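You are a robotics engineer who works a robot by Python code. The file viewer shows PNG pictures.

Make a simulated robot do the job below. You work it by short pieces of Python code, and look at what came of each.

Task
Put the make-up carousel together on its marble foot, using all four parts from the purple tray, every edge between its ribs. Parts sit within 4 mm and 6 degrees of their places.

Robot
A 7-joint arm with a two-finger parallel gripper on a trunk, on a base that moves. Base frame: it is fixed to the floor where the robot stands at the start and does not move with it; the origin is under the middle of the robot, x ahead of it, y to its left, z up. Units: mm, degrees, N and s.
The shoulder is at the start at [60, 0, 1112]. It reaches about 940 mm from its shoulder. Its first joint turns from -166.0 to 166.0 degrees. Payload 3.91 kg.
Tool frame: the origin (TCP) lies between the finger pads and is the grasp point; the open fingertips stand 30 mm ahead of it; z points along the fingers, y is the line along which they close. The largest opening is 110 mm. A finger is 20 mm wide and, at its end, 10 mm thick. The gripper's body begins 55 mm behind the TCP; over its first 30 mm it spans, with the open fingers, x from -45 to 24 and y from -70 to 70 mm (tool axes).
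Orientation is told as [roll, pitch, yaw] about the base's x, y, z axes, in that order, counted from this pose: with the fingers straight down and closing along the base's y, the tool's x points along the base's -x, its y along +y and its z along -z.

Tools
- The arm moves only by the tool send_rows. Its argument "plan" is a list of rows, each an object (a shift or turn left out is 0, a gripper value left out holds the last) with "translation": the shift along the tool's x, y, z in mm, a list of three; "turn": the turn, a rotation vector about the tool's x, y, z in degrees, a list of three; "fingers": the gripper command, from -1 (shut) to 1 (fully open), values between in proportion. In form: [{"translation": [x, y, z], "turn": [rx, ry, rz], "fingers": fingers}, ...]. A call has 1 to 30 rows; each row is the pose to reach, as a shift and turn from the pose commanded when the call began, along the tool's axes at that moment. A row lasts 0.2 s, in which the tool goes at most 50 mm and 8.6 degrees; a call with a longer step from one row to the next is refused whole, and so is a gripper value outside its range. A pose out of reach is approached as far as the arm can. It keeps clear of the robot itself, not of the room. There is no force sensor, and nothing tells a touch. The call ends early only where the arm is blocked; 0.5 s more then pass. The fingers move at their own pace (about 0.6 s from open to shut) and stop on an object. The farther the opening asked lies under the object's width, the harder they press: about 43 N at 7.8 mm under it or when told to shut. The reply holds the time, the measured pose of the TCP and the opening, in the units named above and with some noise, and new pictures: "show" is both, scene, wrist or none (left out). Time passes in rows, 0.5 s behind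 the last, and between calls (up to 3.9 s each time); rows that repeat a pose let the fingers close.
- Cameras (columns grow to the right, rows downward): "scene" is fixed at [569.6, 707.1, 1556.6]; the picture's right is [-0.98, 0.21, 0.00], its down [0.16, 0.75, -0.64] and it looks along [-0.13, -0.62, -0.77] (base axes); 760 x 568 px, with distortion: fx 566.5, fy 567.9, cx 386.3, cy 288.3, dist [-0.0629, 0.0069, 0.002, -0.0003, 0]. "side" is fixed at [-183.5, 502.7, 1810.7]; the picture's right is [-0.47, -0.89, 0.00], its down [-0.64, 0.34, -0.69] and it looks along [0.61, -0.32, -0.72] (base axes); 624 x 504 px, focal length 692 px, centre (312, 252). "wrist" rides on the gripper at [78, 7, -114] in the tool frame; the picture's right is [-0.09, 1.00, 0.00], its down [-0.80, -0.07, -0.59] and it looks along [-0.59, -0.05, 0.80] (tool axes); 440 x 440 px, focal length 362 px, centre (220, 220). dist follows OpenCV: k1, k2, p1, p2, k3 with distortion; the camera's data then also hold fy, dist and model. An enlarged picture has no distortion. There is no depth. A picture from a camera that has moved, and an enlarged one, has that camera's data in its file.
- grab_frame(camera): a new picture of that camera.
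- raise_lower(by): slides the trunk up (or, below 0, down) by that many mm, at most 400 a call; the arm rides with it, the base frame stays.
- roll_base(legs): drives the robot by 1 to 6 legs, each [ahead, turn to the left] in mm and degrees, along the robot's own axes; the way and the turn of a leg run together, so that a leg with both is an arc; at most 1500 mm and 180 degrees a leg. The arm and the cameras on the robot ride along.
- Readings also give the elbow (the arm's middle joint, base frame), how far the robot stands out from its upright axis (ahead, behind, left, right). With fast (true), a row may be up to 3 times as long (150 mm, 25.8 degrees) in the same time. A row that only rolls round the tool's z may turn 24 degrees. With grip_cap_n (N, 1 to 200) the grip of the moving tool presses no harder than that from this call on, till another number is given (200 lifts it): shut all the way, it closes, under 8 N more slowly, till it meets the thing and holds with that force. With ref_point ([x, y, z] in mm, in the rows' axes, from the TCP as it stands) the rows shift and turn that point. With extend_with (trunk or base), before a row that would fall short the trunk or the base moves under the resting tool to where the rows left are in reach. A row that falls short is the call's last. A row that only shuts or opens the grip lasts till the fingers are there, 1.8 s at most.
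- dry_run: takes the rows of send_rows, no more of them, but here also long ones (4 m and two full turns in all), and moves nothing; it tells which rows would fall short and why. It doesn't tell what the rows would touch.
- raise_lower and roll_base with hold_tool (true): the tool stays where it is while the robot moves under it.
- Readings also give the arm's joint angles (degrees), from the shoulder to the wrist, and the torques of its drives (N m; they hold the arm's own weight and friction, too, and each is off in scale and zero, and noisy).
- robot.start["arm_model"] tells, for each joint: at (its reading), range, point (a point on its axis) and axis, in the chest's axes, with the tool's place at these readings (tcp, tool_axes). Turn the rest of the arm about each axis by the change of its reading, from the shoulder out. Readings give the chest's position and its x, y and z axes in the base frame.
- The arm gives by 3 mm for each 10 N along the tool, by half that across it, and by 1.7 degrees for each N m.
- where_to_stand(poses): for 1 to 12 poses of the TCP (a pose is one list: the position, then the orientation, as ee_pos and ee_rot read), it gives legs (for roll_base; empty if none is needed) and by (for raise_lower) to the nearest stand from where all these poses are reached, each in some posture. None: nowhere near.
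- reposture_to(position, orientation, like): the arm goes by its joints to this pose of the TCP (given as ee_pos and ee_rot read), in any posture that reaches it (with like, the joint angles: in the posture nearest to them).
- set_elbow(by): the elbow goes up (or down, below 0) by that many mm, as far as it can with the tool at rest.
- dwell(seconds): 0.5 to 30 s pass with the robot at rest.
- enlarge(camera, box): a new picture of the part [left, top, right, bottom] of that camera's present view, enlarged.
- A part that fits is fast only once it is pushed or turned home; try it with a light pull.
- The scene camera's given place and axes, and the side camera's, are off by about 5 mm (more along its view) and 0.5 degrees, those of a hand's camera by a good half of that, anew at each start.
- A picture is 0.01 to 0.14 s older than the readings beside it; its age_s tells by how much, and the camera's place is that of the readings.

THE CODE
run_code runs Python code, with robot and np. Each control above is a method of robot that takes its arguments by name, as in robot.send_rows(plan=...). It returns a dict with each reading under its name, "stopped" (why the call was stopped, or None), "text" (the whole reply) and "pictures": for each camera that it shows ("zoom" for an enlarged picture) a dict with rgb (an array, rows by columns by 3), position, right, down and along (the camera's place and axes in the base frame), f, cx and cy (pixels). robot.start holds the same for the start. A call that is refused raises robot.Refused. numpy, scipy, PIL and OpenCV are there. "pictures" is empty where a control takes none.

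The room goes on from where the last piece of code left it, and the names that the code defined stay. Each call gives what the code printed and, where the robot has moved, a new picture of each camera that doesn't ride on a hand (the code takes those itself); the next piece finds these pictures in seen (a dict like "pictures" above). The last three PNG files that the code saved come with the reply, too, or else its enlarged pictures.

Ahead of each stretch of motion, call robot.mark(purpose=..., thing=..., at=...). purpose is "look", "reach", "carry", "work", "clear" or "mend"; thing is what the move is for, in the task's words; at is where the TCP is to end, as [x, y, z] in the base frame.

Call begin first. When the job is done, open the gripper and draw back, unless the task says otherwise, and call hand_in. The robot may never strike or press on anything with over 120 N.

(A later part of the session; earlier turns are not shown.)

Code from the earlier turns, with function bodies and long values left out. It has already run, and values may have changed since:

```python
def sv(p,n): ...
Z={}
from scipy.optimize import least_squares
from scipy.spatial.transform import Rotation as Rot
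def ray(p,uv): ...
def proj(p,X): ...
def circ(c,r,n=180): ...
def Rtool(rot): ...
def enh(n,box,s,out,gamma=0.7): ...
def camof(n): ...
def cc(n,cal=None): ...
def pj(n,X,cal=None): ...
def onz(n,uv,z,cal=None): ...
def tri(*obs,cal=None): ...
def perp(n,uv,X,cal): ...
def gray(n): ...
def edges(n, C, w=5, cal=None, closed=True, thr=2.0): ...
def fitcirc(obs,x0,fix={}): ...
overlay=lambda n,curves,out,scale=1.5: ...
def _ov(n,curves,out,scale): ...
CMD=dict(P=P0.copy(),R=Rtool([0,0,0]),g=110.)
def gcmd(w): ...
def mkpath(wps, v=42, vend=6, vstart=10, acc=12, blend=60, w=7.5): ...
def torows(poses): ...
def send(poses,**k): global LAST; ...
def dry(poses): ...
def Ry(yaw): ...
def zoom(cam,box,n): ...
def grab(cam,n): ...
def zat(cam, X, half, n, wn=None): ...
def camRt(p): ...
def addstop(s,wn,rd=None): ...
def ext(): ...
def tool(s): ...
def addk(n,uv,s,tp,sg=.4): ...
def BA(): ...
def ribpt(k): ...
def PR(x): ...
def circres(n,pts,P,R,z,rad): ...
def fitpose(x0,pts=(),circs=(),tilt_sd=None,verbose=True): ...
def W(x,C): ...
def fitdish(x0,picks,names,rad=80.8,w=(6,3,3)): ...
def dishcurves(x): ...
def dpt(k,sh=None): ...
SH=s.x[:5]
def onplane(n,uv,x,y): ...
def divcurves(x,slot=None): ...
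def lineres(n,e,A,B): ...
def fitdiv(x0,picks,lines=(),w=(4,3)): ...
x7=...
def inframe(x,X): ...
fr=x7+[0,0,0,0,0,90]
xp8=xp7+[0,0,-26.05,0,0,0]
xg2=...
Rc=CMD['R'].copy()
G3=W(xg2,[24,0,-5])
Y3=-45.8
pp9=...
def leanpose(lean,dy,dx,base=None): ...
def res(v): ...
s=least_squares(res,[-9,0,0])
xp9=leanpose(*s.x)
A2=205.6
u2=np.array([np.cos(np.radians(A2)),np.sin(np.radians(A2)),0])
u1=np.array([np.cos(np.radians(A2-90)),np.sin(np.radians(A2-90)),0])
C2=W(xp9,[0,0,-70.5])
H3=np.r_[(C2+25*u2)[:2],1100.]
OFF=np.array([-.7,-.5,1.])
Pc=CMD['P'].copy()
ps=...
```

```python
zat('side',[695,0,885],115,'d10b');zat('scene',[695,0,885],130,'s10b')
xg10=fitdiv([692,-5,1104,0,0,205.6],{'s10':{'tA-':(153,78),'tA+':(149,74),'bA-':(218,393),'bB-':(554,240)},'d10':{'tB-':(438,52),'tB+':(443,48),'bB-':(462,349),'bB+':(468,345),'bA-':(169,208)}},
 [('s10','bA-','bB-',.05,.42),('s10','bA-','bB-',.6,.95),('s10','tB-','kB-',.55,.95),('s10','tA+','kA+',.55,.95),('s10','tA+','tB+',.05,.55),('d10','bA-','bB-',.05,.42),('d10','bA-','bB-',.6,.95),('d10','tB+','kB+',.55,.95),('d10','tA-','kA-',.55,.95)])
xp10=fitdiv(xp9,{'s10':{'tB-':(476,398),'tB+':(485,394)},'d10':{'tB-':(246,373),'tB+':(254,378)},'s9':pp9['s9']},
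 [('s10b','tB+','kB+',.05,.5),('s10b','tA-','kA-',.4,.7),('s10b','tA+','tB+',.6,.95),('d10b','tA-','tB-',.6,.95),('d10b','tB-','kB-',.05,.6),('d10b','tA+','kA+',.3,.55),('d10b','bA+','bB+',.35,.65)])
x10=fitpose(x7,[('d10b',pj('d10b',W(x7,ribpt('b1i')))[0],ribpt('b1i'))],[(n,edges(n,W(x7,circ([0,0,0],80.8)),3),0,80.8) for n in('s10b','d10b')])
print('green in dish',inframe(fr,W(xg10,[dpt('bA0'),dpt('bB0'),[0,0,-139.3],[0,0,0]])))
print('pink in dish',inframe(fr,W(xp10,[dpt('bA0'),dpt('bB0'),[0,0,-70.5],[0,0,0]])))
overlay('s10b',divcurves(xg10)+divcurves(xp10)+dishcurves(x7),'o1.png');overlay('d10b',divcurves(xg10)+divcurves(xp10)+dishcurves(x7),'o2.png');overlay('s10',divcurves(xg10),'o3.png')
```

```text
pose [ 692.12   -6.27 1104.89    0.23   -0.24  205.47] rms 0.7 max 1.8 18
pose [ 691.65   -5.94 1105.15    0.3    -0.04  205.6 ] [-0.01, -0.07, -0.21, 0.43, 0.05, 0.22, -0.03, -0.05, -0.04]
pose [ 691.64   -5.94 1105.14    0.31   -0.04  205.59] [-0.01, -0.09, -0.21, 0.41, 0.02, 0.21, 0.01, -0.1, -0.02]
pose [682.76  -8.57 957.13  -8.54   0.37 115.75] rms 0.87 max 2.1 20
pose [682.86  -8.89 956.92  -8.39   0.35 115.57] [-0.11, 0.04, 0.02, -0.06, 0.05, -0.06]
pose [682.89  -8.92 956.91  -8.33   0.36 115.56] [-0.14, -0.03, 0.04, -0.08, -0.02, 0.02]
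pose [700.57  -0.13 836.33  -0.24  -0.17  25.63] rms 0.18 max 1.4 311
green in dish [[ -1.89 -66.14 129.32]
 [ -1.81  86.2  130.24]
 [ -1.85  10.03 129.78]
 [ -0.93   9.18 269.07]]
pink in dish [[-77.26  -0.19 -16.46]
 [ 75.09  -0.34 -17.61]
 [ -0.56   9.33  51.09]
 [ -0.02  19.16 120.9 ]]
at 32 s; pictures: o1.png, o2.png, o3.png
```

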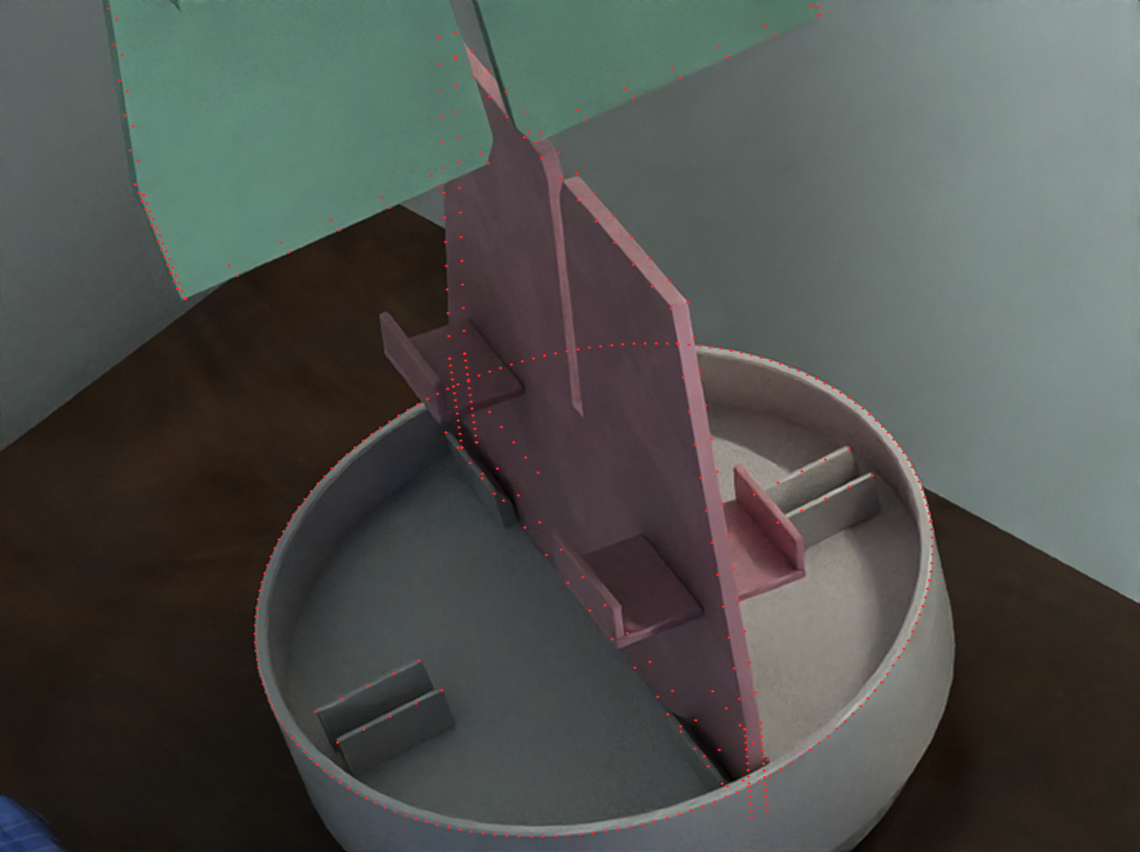

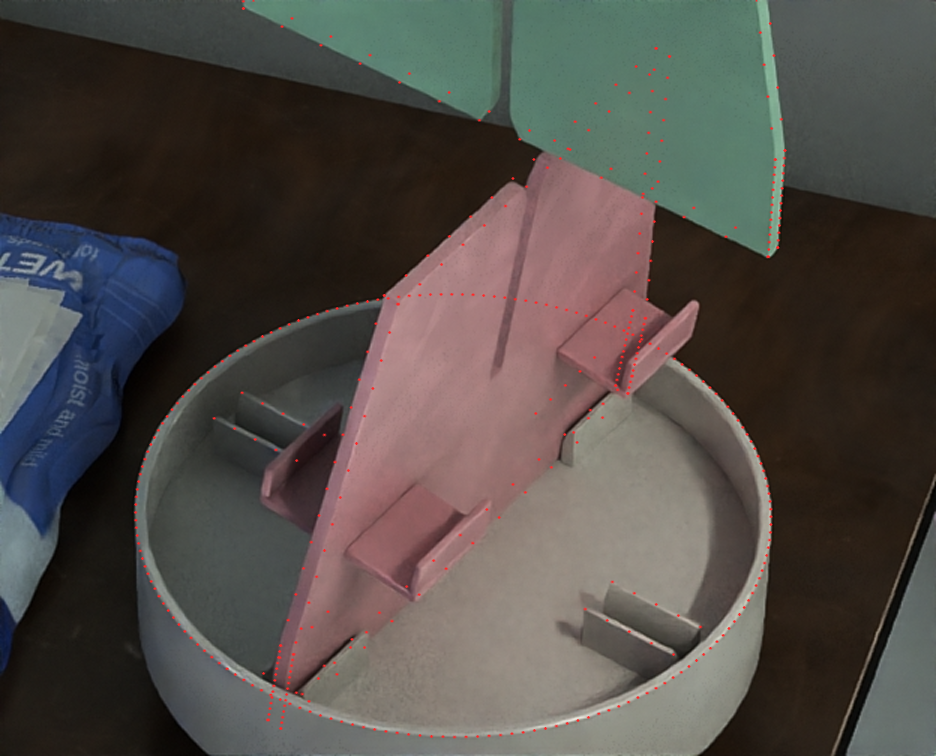

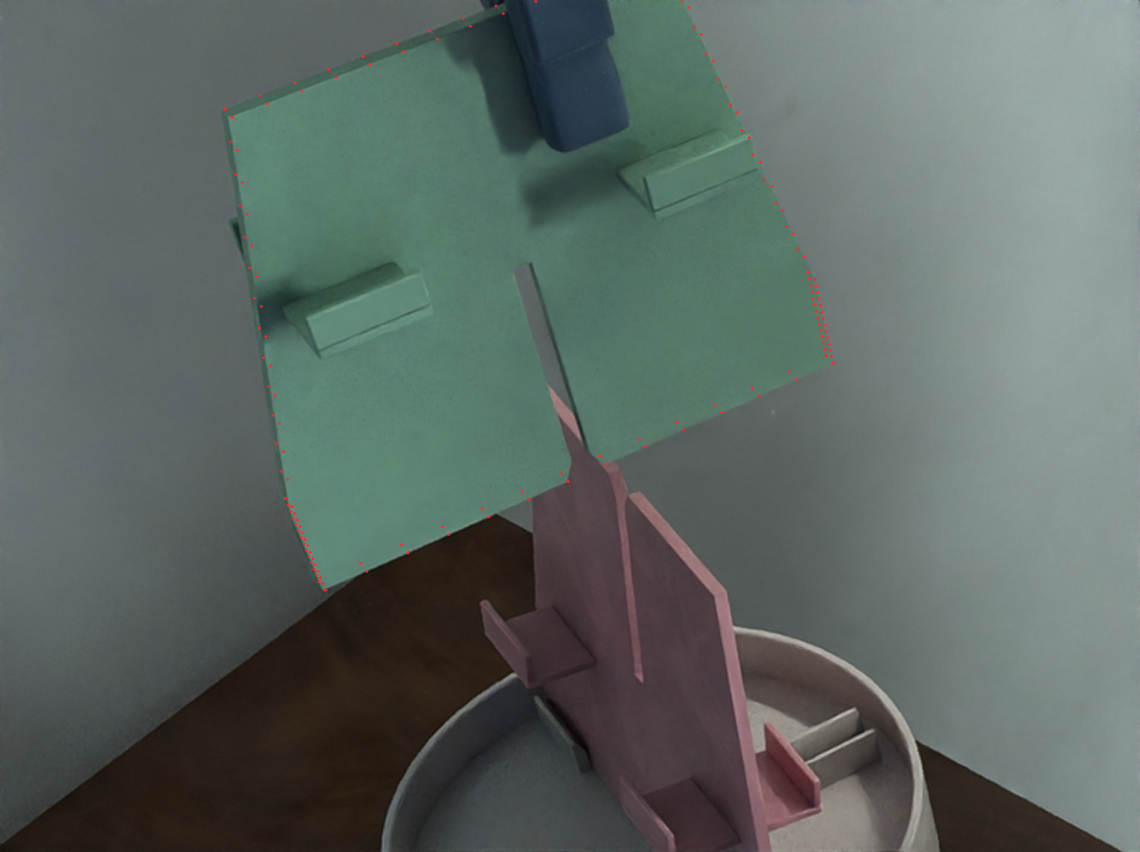

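```python
robot.mark(purpose='carry',thing='green divider into the pink slot and the ribs',at=[678,-11,953.5])
Pc=CMD['P'].copy();Rg=Rot.from_rotvec(u2*np.radians(-.25)).as_matrix()@CMD['R'];ez=np.array([0,0,1.])
b=Pc+1.2*u1
def P_(e,d): return (b+e*u2-d*ez,Rg,0.)
ps=[P_(-.6,3),P_(-1,8),P_(-1.2,14),P_(-1.2,23),P_(-1.2,36),P_(-1.2,50),P_(-1.2,63),P_(-1.2,73),P_(-1.3,80),P_(-1.8,85),P_(-3.3,88.5),P_(-5.5,91.5),P_(-7.8,94.5),P_(-9.6,98.5),P_(-10.4,104),P_(-10.4,111),P_(-10.4,117),P_(-10.4,121),P_(-10.4,122.5)]
r=send(ps)
grab('wrist','w11');addstop(11,'w11');print(tool(11)[0])
zat('scene',[700,0,890],145,'s11');zat('side',[700,0,890],125,'d11')
```

```text
19 rows; stopped None t 36.3 pos [680.5, -9.3, 976.7] rot [0.3, 0.0, 25.8] grip 3.2 err [1.24 0.2  0.2 ]
 q [1.5, 47.6, 1.0, 75.3, -0.5, 57.4, -26.4] tq [0.16, -22.13, -1.2, -7.12, -0.06, -0.26, 0.19] elbow [364.9, -9.8, 1339.0] chest [-0.9, -1.1, 1111.4]
[680.27  -8.65 976.66]
at 36 s; pictures: scene, side, w11.png, s11.png, d11.png
```

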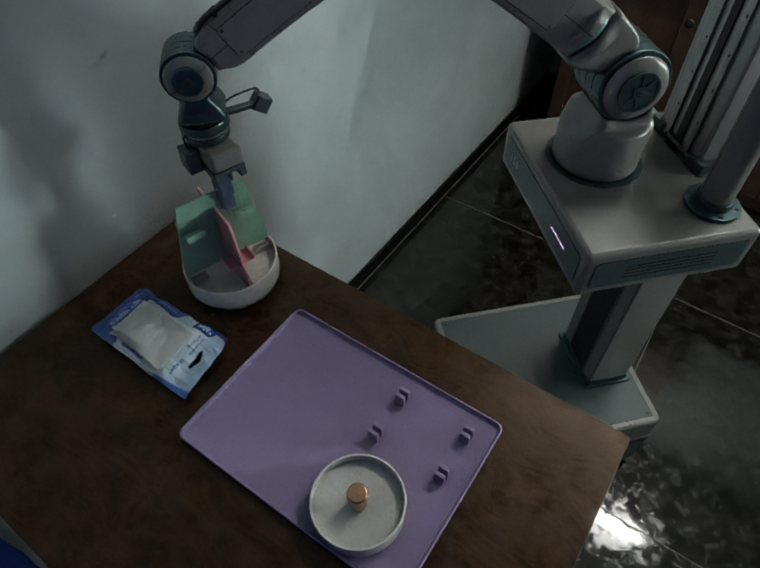

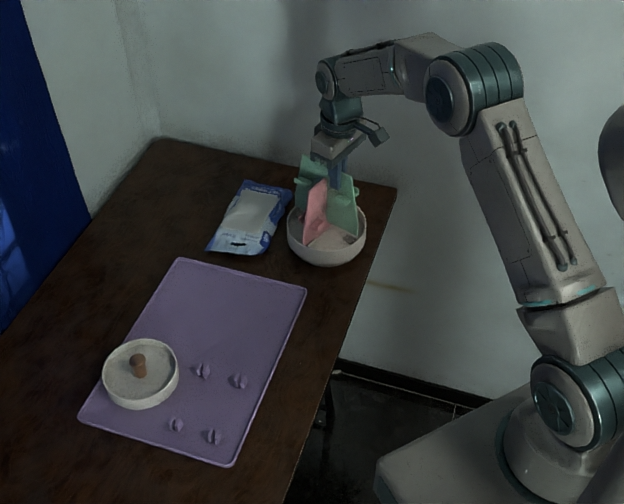

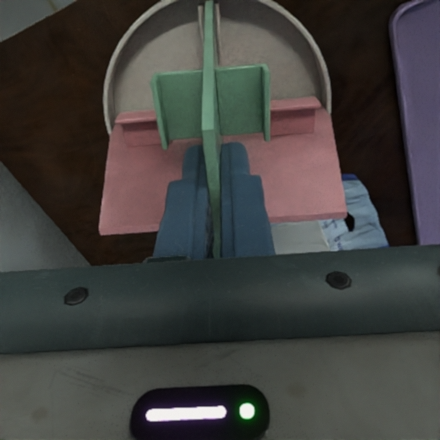

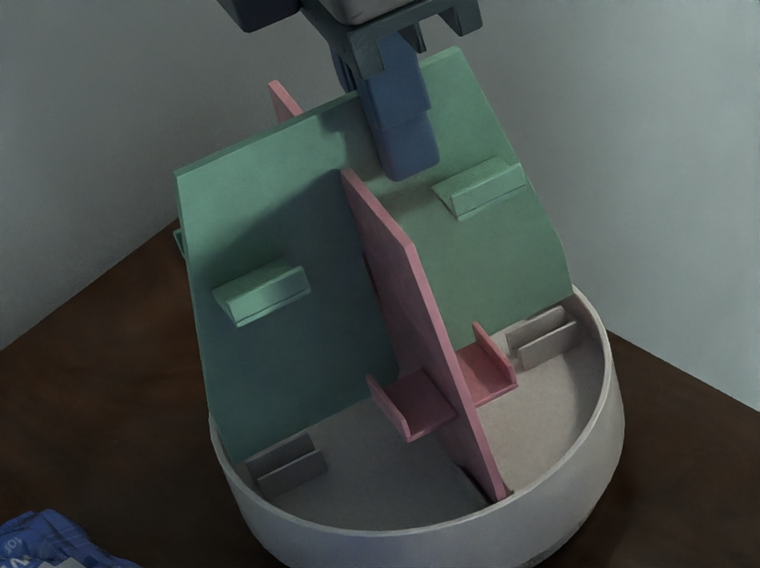

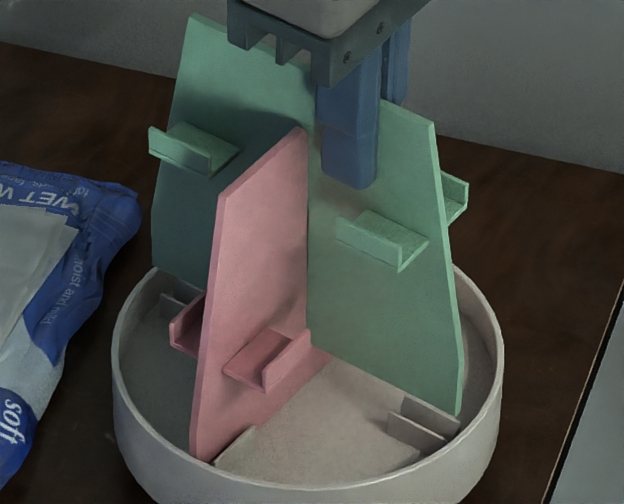

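```python
xg11=fitdiv([701,0,982,0,0,205.6],{'s11':{'tA-':(178,177),'tA+':(174,171),'tB-':(462,51),'tB+':(458,46),'bA-':(233,465),'bB-':(574,293)},'d11':{'tB-':(428,126),'tB+':(433,122),'bB-':(455,416),'bB+':(461,412),'bA-':(152,265),'tA-':(189,18),'tA+':(194,13)}},
 [('s11','bA-','bB-',.05,.38),('s11','bA-','bB-',.72,.95),('s11','tB-','kB-',.05,.95),('s11','tA+','kA+',.55,.95),('s11','tA+','tB+',.05,.55),('d11','bA-','bB-',.03,.15),('d11','bA-','bB-',.6,.95),('d11','tB+','kB+',.55,.95),('d11','tA-','kA-',.05,.4),('d11','tA-','kA-',.65,.95)])
x11=fitdish(x7,{'s11':dict(b1o=(562,306),b2o=(576,320),b2i=(518,347),d1i=(307,432),d2i=(319,449),d1o=(245,461),d2o=(257,479)),'d11':dict(b1i=(405,396),b2i=(388,411),b2o=(447,439),c1i=(255,425),d2o=(160,292))},['s11','d11'],w=(3,3))
fr=x11+[0,0,0,0,0,90]
print('green in dish',inframe(fr,W(xg11,[dpt('bA0'),dpt('bB0'),[0,0,-139.3],[0,0,0]])))
overlay('s11',divcurves(xg11)+dishcurves(x11),'o1.png');overlay('d11',divcurves(xg11)+dishcurves(x11),'o2.png')
```

```text
pose [701.6    1.5  983.04  -0.26  -0.2  205.92] rms 0.7 max 1.7 26
pose [701.79   1.32 983.04  -0.36  -0.06 206.06] [0.18, -0.01, 0.15, -0.34, 0.09, -0.11, 0.03, 0.18, -0.12, -0.06]
pose [701.79   1.37 983.12  -0.33  -0.07 206.12] [0.09, 0.0, 0.2, -0.37, 0.07, -0.1, -0.09, 0.14, -0.03, -0.05]
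pose [700.47  -0.4  836.5    0.53  -0.37  25.79] rms 0.83 max 2.3 26
pose [700.57  -0.19 836.14  -0.04  -0.13  25.56] rms 0.51 max 3.0 212
pose [700.56  -0.18 836.26  -0.21  -0.09  25.54] rms 0.42 max 3.0 269
green in dish [[  2.46 -77.81   7.19]
 [  0.91  74.52   7.92]
 [  1.69  -1.64   7.55]
 [  1.11  -2.32 146.85]]
at 36 s; pictures: o1.png, o2.png
```

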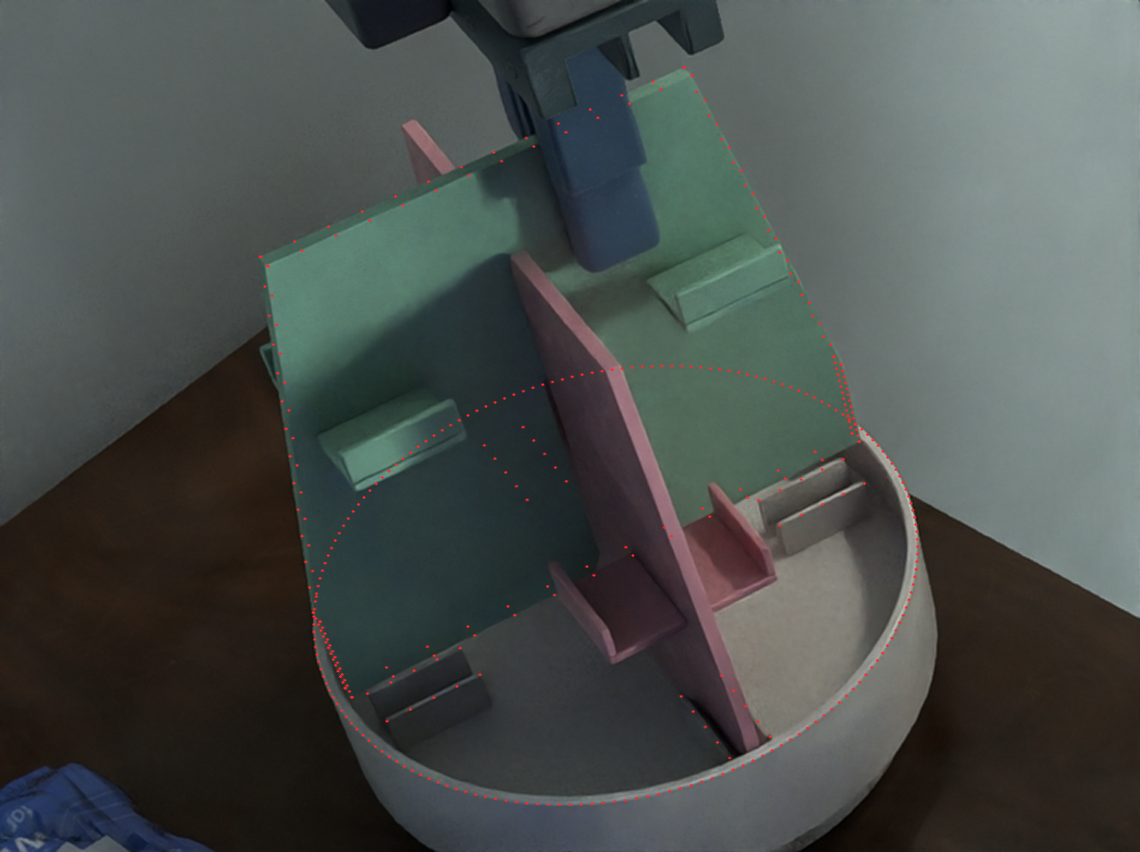

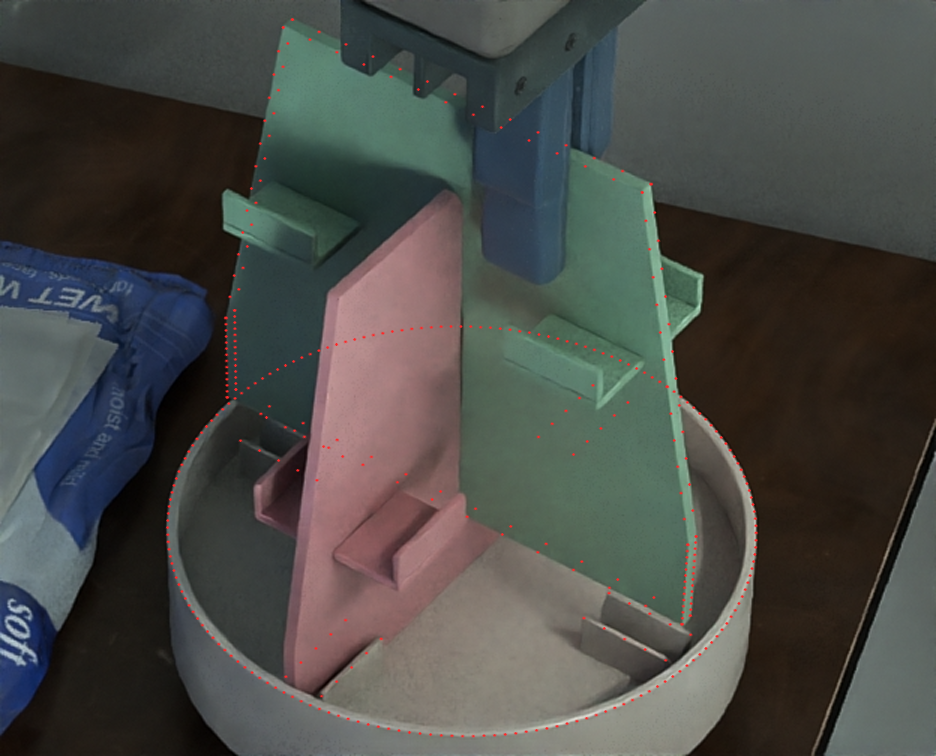

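```python
robot.mark(purpose='carry',thing='green divider into the pink slot and the ribs',at=[678.5,-11,951.5])
Pc=CMD['P'].copy();Rg2=Rot.from_euler('z',-.45,degrees=True).as_matrix()@CMD['R']
b=Pc-1.4*u1+1.65*u2
ps=[(b-d*ez,Rg2,0.) for d in (1.5,4,7.5,11.5,16,20.5,24,26.2)]
r=send(ps)
grab('wrist','w12');addstop(12,'w12');print(tool(12)[0])
zat('scene',[700,0,880],145,'s12');zat('side',[700,0,880],125,'d12')
xg12=np.r_[W(x11,[0,0,-17.3+139.3]),0,0,205.55];xp12=np.r_[xg12[:3],0,0,115.55]
overlay('s12',divcurves(xg12)+dishcurves(x11),'o1.png');overlay('d12',divcurves(xg12)+dishcurves(x11),'o2.png')
```

```text
8 rows; stopped None t 38.1 pos [677.7, -12.0, 952.3] rot [0.3, -0.1, 25.4] grip 3.2 err [-0.67 -0.53  2.  ]
 q [1.9, 49.2, 1.0, 76.6, -0.4, 54.2, -26.4] tq [0.94, -21.07, -1.2, -6.22, -0.12, -0.22, 0.12] elbow [371.8, -10.3, 1332.8] chest [-1.1, -1.1, 1111.5]
[677.16 -12.45 951.58]
at 38 s; pictures: scene, side, d12.png, o1.png, o2.png
```

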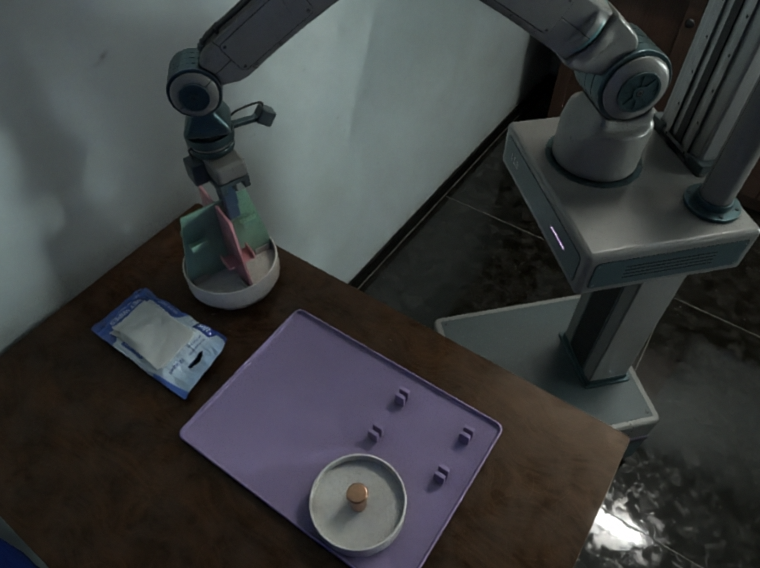

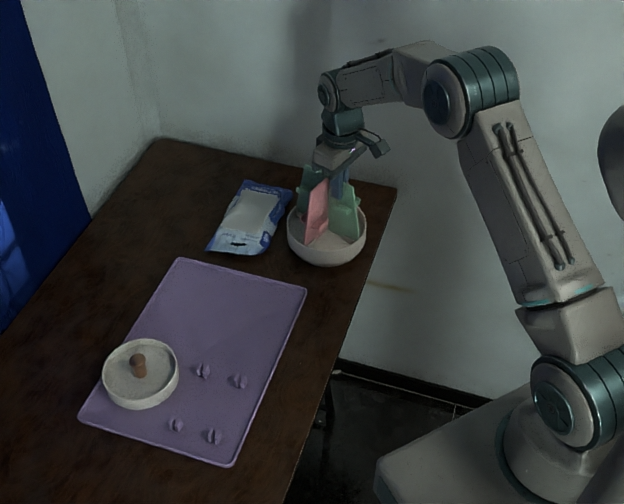

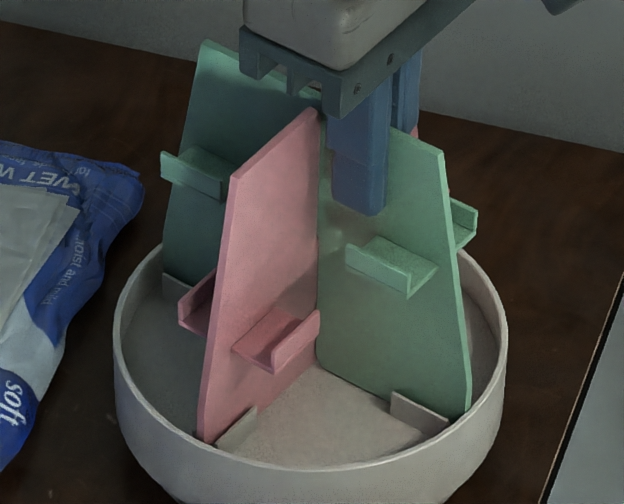

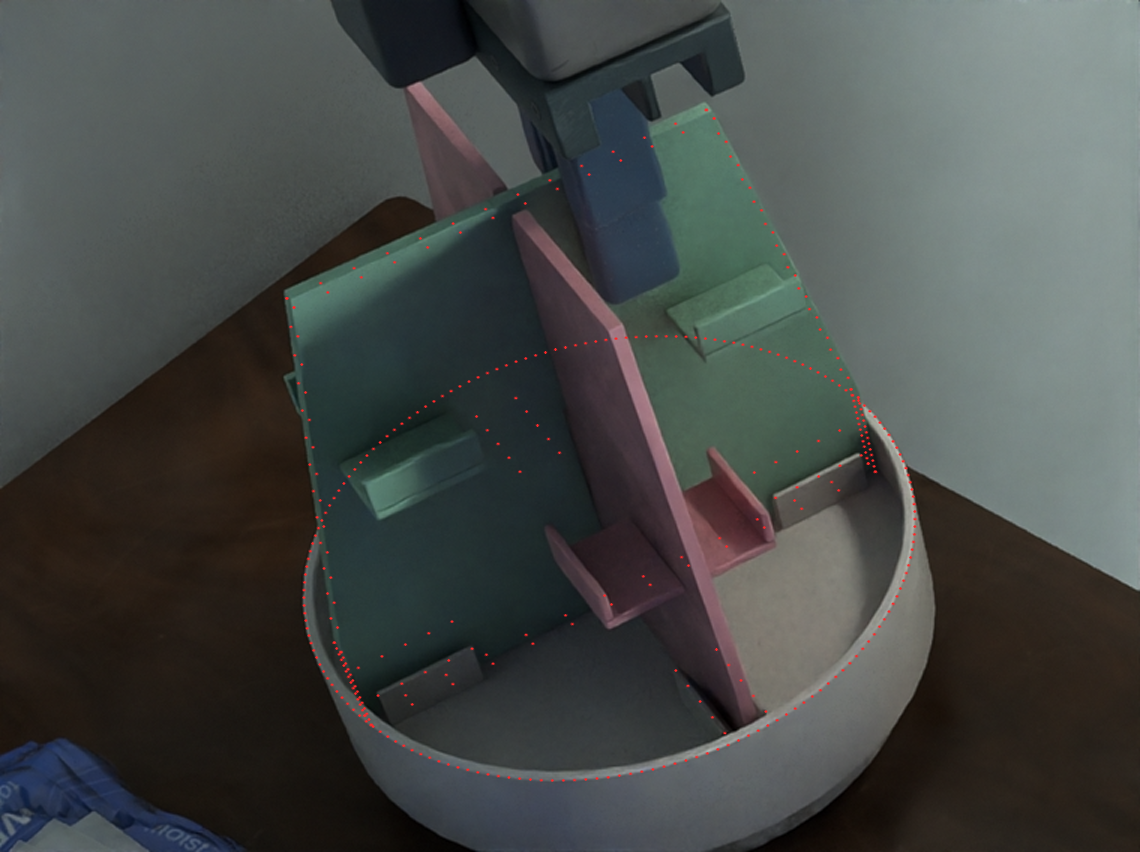

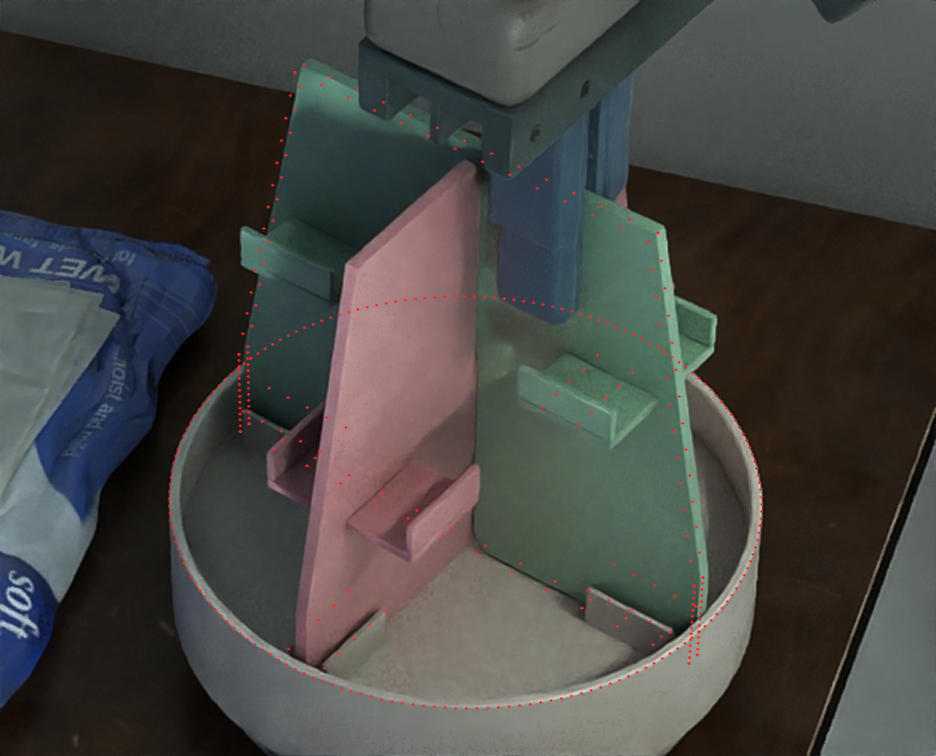

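```python
zat('scene',[555,444,808],100,'top4');zat('side',[555,444,810],85,'top5')
xt=np.array([554.9,444.3,812.7,63.2])
for w_ in(8,4,3,3):
    xt,f=fitcirc([(n,edges(n,circ(xt[:3],xt[3]),w_)) for n in('top4','top5')],xt);print(xt,f.std())
overlay('top4',[circ(xt[:3],xt[3])],'o1.png');overlay('top5',[circ(xt[:3],xt[3])],'o2.png')
```

```text
[554.86 444.08 812.87  63.07] 0.7199962141797898
[554.92 443.86 812.37  63.22] 0.24327187567360936
[554.92 443.86 812.42  63.2 ] 0.22566904629594395
[554.92 443.86 812.42  63.2 ] 0.22360236645636455
at 38 s; pictures: top5.png, o1.png, o2.png
```

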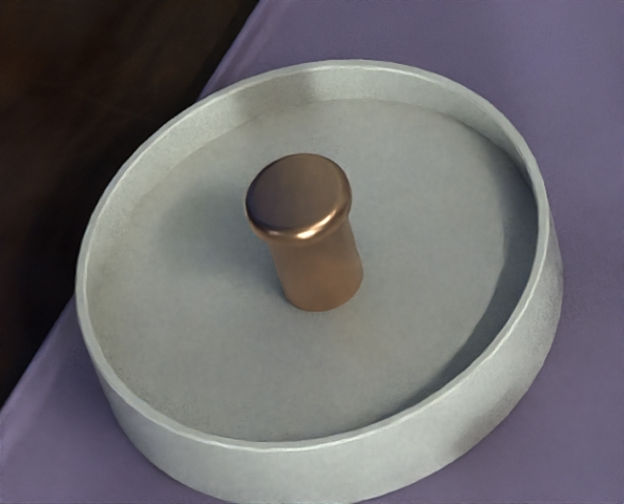

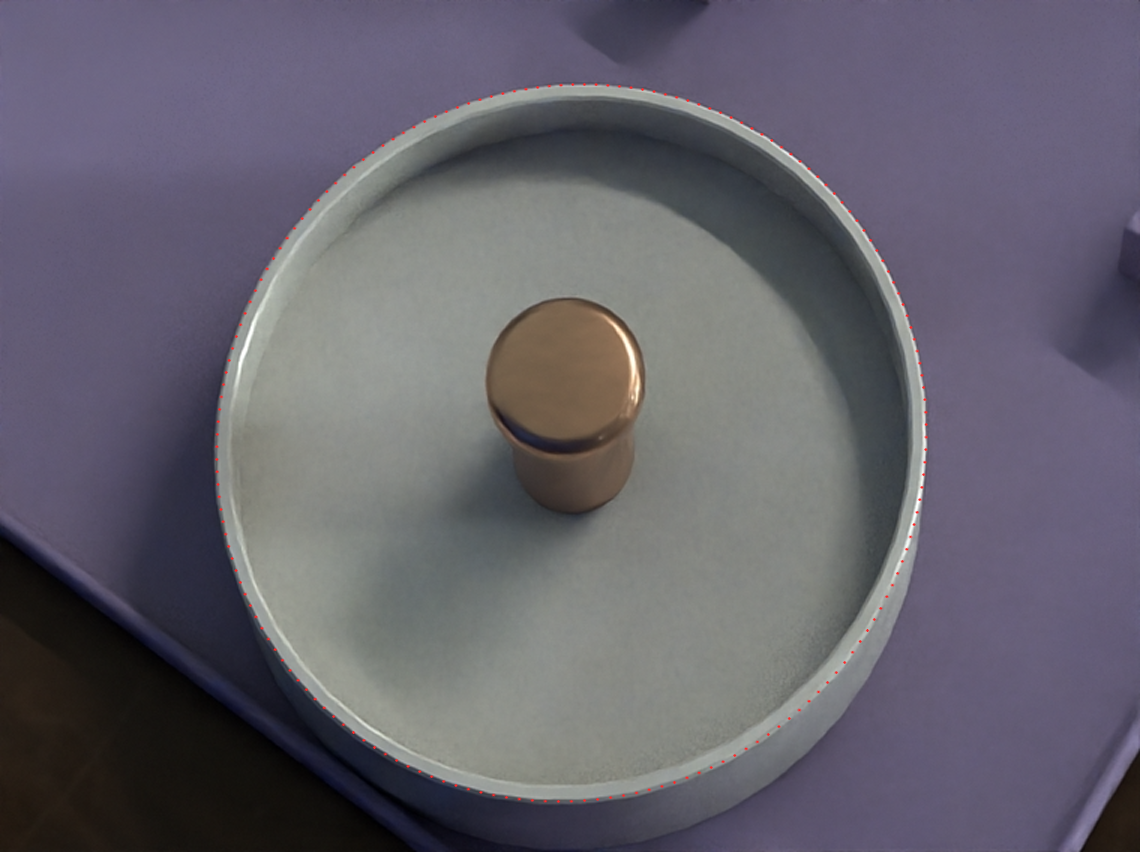

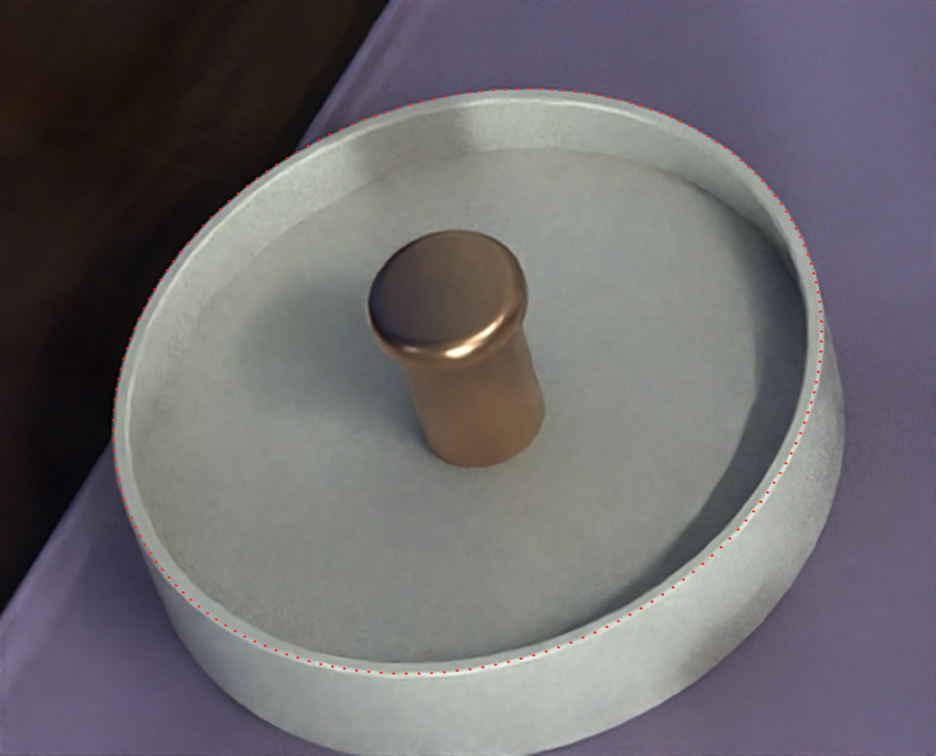

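```python
fx={0:xt[0],1:xt[1]}
print('floor',fitcirc([('top5',[(350,98),(300,104),(410,105),(470,126),(200,144)]),('top4',[(390,86),(320,97),(250,133)])],xt-[0,0,13,3],fix={**fx,3:60.4}))
print('bottom',fitcirc([('top5',[(563,290),(500,430),(430,473),(150,461),(200,488)]),('top4',[(380,566),(500,533),(560,480)]),('top1',[(370,517),(480,485),(260,485)])],xt-[0,0,29,0],fix={**fx,3:63.2}))
print('knob base',fitcirc([('top5',[(320,311),(352,296),(362,275),(290,298)]),('top4',[(383,342),(352,327),(415,325)])],[0,0,799,11],fix=fx))
print('head',fitcirc([('top5',[(246,203),(351,198),(305,153),(298,245)]),('top4',[(324,255),(430,250),(378,198),(378,302)])],[0,0,835,13],fix=fx))
print('head top',tri(('top5',(297,193)),('top4',(376,245))))
G4=np.array([554.9,443.9,833.5])
LOOK=np.array([612,105,1190.]);RL=Rtool([58,0,0])
print(pj('S0',LOOK+RL@[0,0,45]))
d=cc('S0')['position']-(LOOK+RL@[0,0,45]);print('grazing',90-np.degrees(np.arccos(d@RL[:,2]/np.linalg.norm(d))))
r=robot.dry_run(plan=torows([(CMD['P']+[0,0,80],CMD['R'],40),(G4+[0,0,100],Ry(0),50),(G4,Ry(0),50),(G4+[0,0,80],Ry(0),0),((G4+LOOK)/2+[0,0,40],Rtool([29,0,0]),0),(LOOK,RL,0),(np.array([700,0,1030.]),Ry(0),0)]));print(r['text'])
```

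```text
floor (array([554.92, 443.86, 797.89,  60.4 ]), array([-0.16, -0.1 , -0.68,  0.03,  0.53,  0.02,  0.11,  0.48]))
bottom (array([554.92, 443.86, 781.84,  63.2 ]), array([ 0.17,  1.4 , -0.68,  0.04, -1.07, -0.03,  0.46,  0.38, -0.05,  0.03,  0.11]))
knob base (array([554.92, 443.86, 797.12,  10.69]), array([-0.05,  0.  , -0.  , -0.58,  0.16,  0.03,  0.17]))
head (array([554.92, 443.86, 835.11,  14.03]), array([-0.37,  0.25,  0.7 ,  1.19, -0.09, -0.28,  0.06, -0.97]))
head top (array([554.93, 443.36, 837.58]), [0.3, 0.3])
[[255.85 147.51]]
grazing 23.346048654716583
every row is in reach
at 38 s; pictures: scene, side
```

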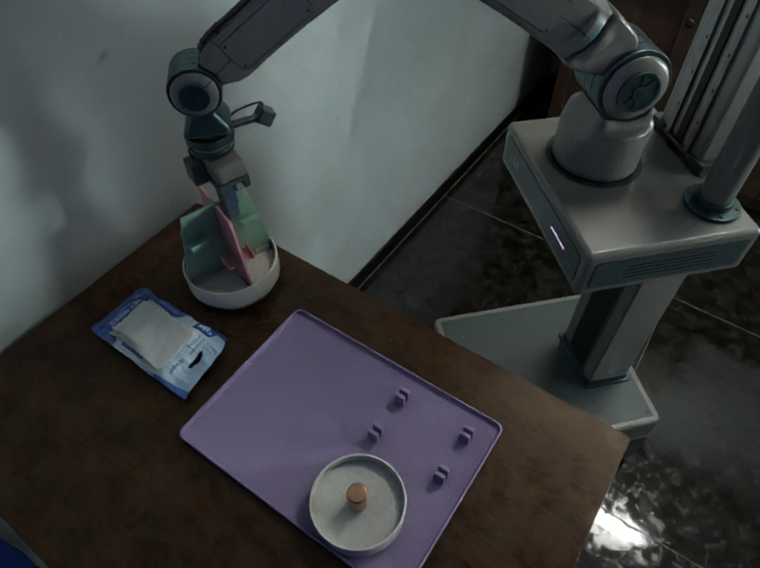

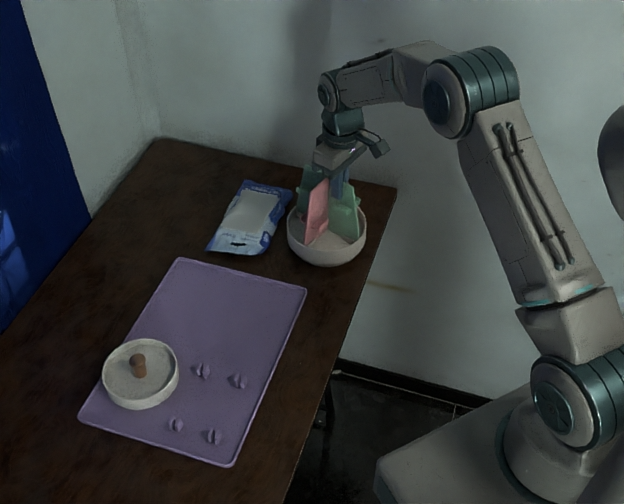

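```python
robot.mark(purpose='clear',thing='green divider',at=[678,-11,1005])
Pc=CMD['P'].copy();Rc=CMD['R'].copy()
r=send([(Pc+[0,0,1.],Rc,26.)])
G4=np.array([554.9,443.7,835.5]);OFF=np.array([-.6,0.,1.])
robot.mark(purpose='reach',thing='top dish by its knob',at=G4.round(1).tolist())
ps=mkpath([(Pc+[0,0,95],Rc,32),(G4-OFF+[0,0,115],Ry(0),54),(G4-OFF,Ry(0),46)],v=44,vstart=8,blend=[45,60],vend=1.5,acc=11)
ps+=[(G4-OFF,Ry(0),44.),(G4-OFF,Ry(0),0.)]
r=send(ps)
grab('wrist','w13');addstop(13,'w13');print(tool(13)[0])
zat('scene',[700,0,880],145,'s13');zat('side',[555,444,830],90,'d13')
overlay('s13',divcurves(xg12)+divcurves(xp12)+dishcurves(x11),'o1.png');overlay('d13',[circ(xt[:3],xt[3])],'o2.png');sv(Z['w13'],'w13.png')
```

```text
1 rows; stopped None t 38.7 pos [677.4, -12.1, 951.8] rot [0.1, 0.1, 25.4] grip 26.4 err [-0.97 -0.63  0.5 ]
 q [1.6, 49.1, 0.7, 76.8, -0.7, 54.2, -26.1] tq [-0.25, -22.36, -1.42, -6.82, -0.16, -0.06, 0.19] elbow [372.9, -7.8, 1332.4] chest [-1.2, -1.1, 1111.4]
22 rows; stopped None t 43.8 pos [555.2, 444.5, 834.8] rot [0.0, 0.3, -0.2] grip 25.5 err [-0.3  0.8  0.3]
 q [-43.2, 67.4, -2.6, 60.3, 3.1, 52.5, 40.5] tq [0.44, -25.51, -1.44, -6.2, 0.03, -0.21, 0.09] elbow [328.3, 250.1, 1220.0] chest [-1.0, -0.9, 1111.4]
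[554.62 444.64 833.64]
at 44 s; pictures: scene, side, o1.png, o2.png, w13.png
```

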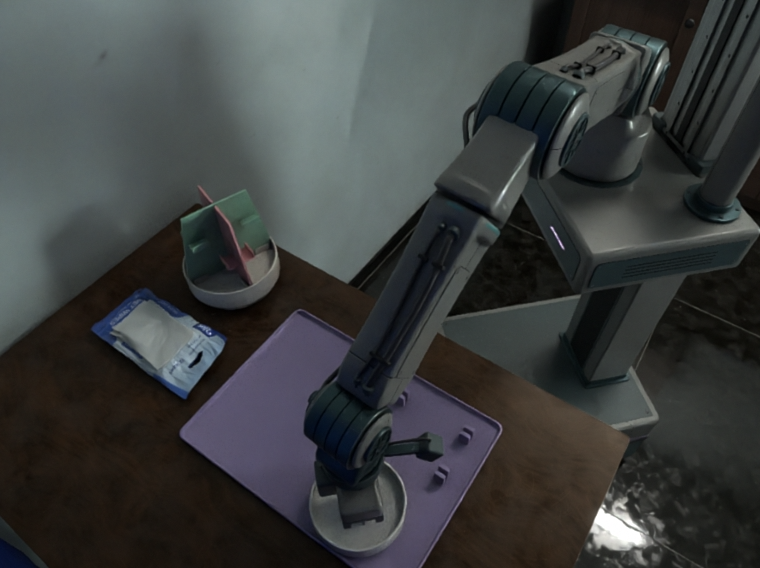

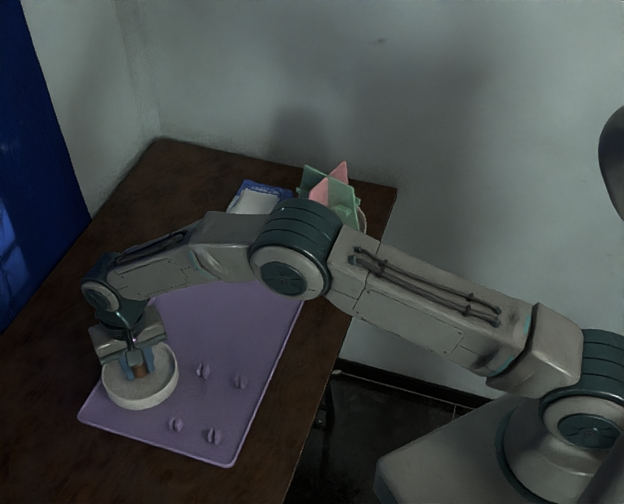

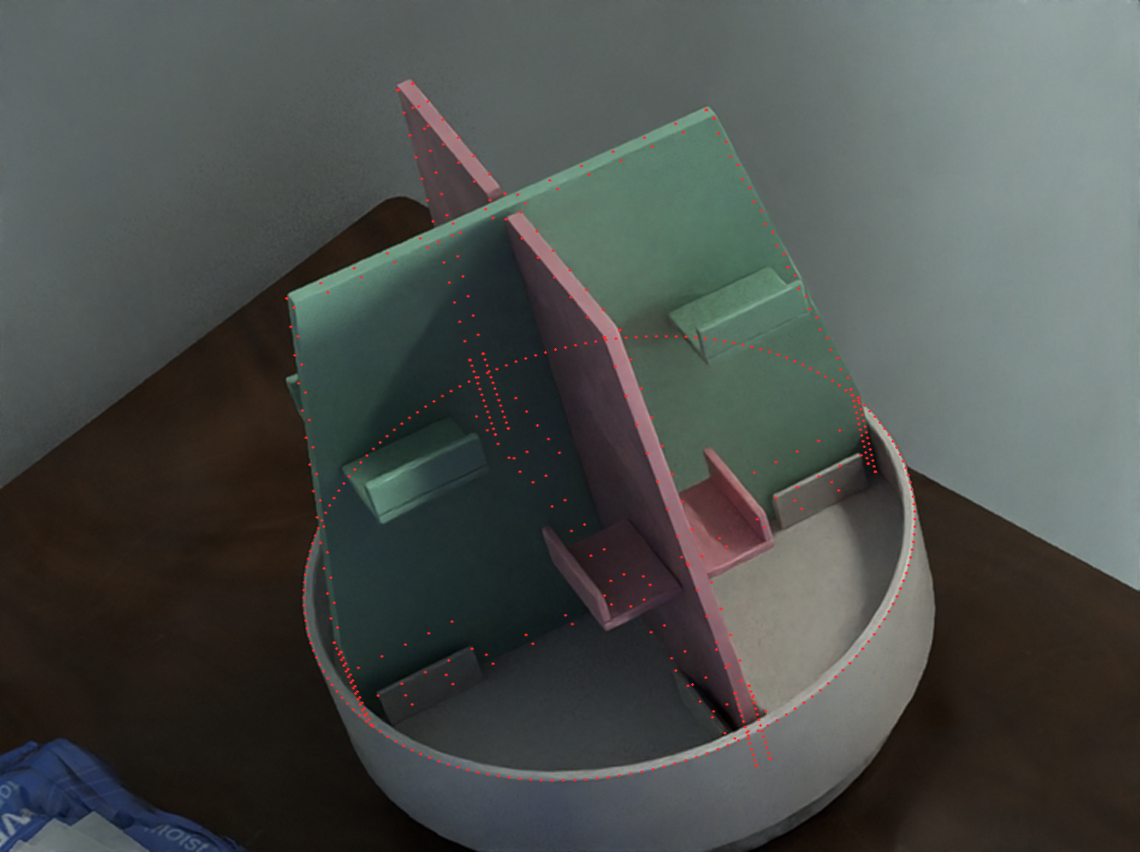

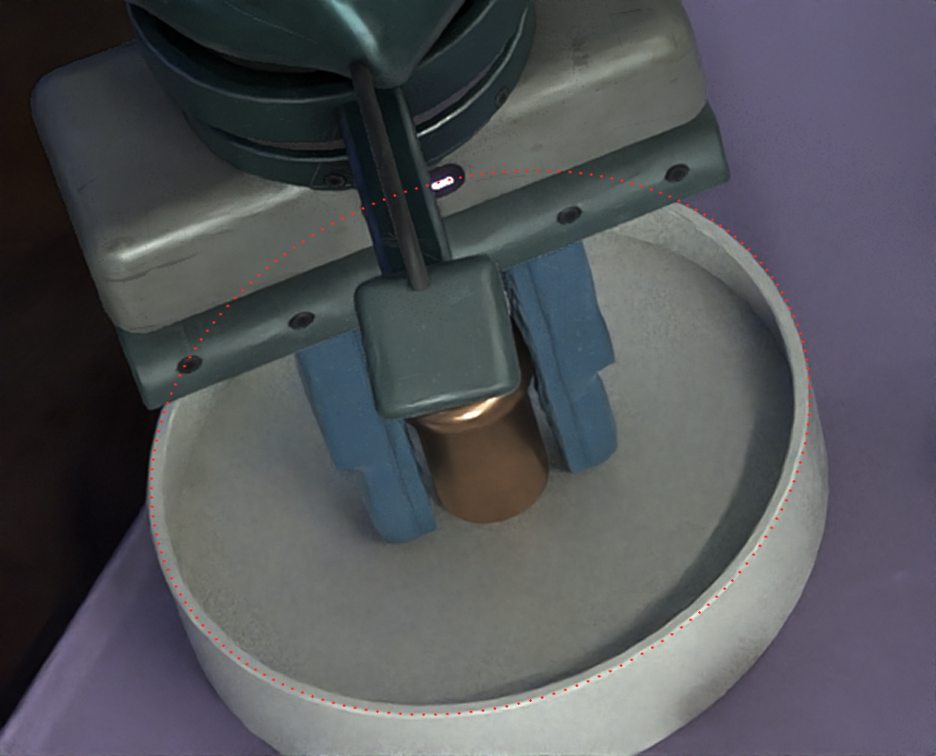

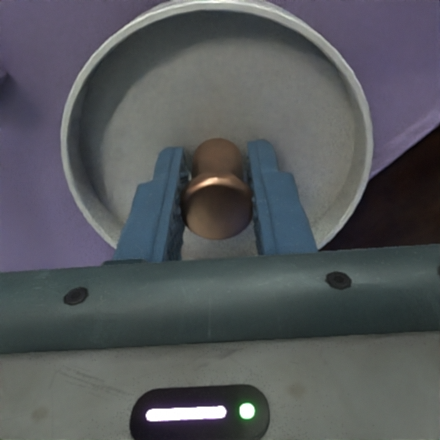

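```python
LOOK=np.array([635,100,1150.]);RL=Rtool([62,0,0])
d=cc('S0')['position']-(LOOK+RL@[0,0,50]);print('grazing',90-np.degrees(np.arccos(d@RL[:,2]/np.linalg.norm(d))))
robot.mark(purpose='look',thing='ribs under the top dish, on the way to the carousel',at=LOOK.tolist())
Pc=CMD['P'].copy()
ps=mkpath([(Pc+[0,0,70],Ry(0),0),(LOOK,RL,0)],v=38,vstart=6,acc=9,blend=[45],vend=4,w=6.5)
dry(ps)
r=send(ps)
grab('wrist','w14');addstop(14,'w14');print(tool(14)[0])
zat('scene',LOOK+RL@[0,0,40],95,'s14');zat('side',LOOK+RL@[0,0,30],95,'d14')
```

```text
grazing 24.565581725984487
every row is in reach
18 rows; stopped None t 47.8 pos [633.6, 100.1, 1148.2] rot [61.7, 0.1, 0.2] grip 25.7 err [-1.4  0.1 -1.8]
 q [28.1, 40.9, 31.7, 83.2, 44.4, 71.0, -21.9] tq [0.27, -19.04, 2.58, -6.9, 0.87, 0.36, 0.21] elbow [310.7, -108.4, 1380.2] chest [-0.9, -1.2, 1111.0]
[ 634.77   99.92 1147.53]
at 48 s; pictures: scene, side, w14.png, s14.png, d14.png
```

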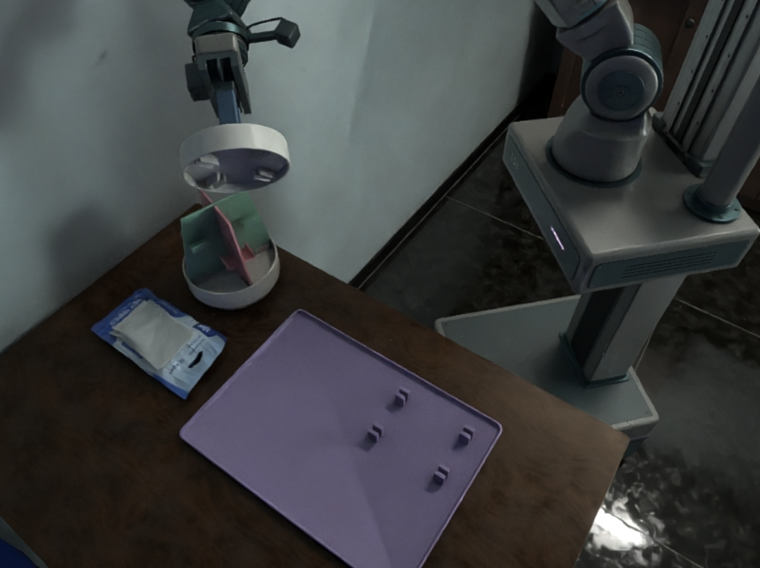

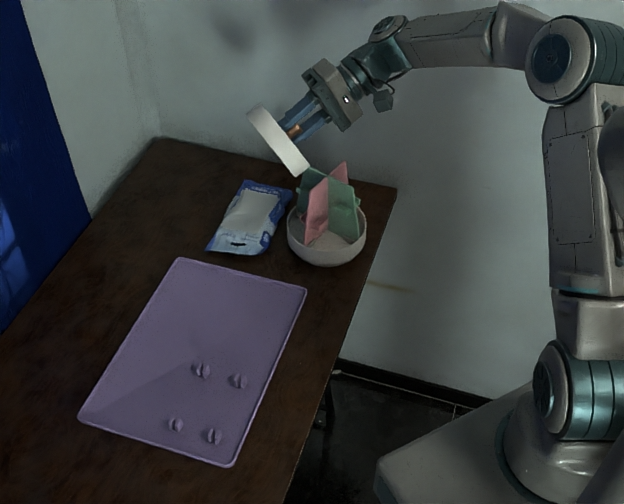

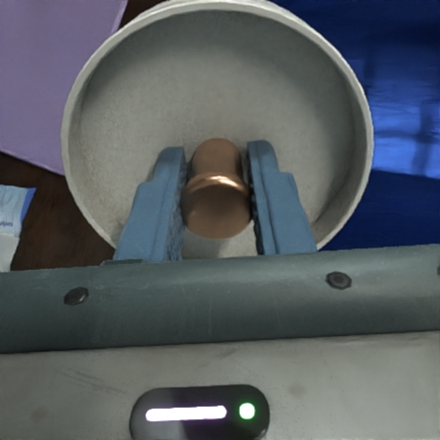

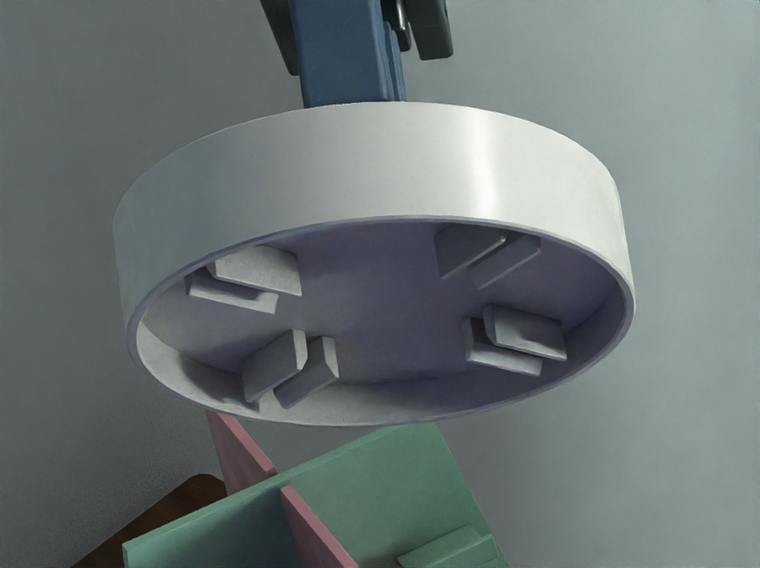

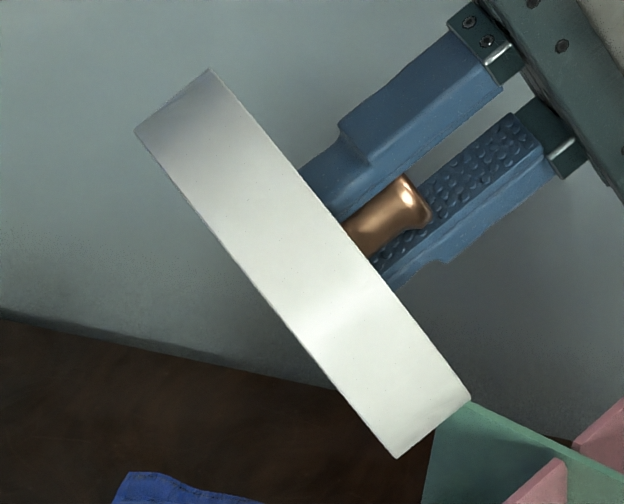

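```python
Pt,Rt=tool(14)
zat('scene',Pt+Rt@[0,0,48],74,'s14b')
enh('s14b',[20,150,400,500],2.6,'e1.png',.6);enh('s14b',[380,150,760,500],2.6,'e2.png',.6)
```

```text
at 48 s; pictures: s14b.png, e1.png, e2.png
```

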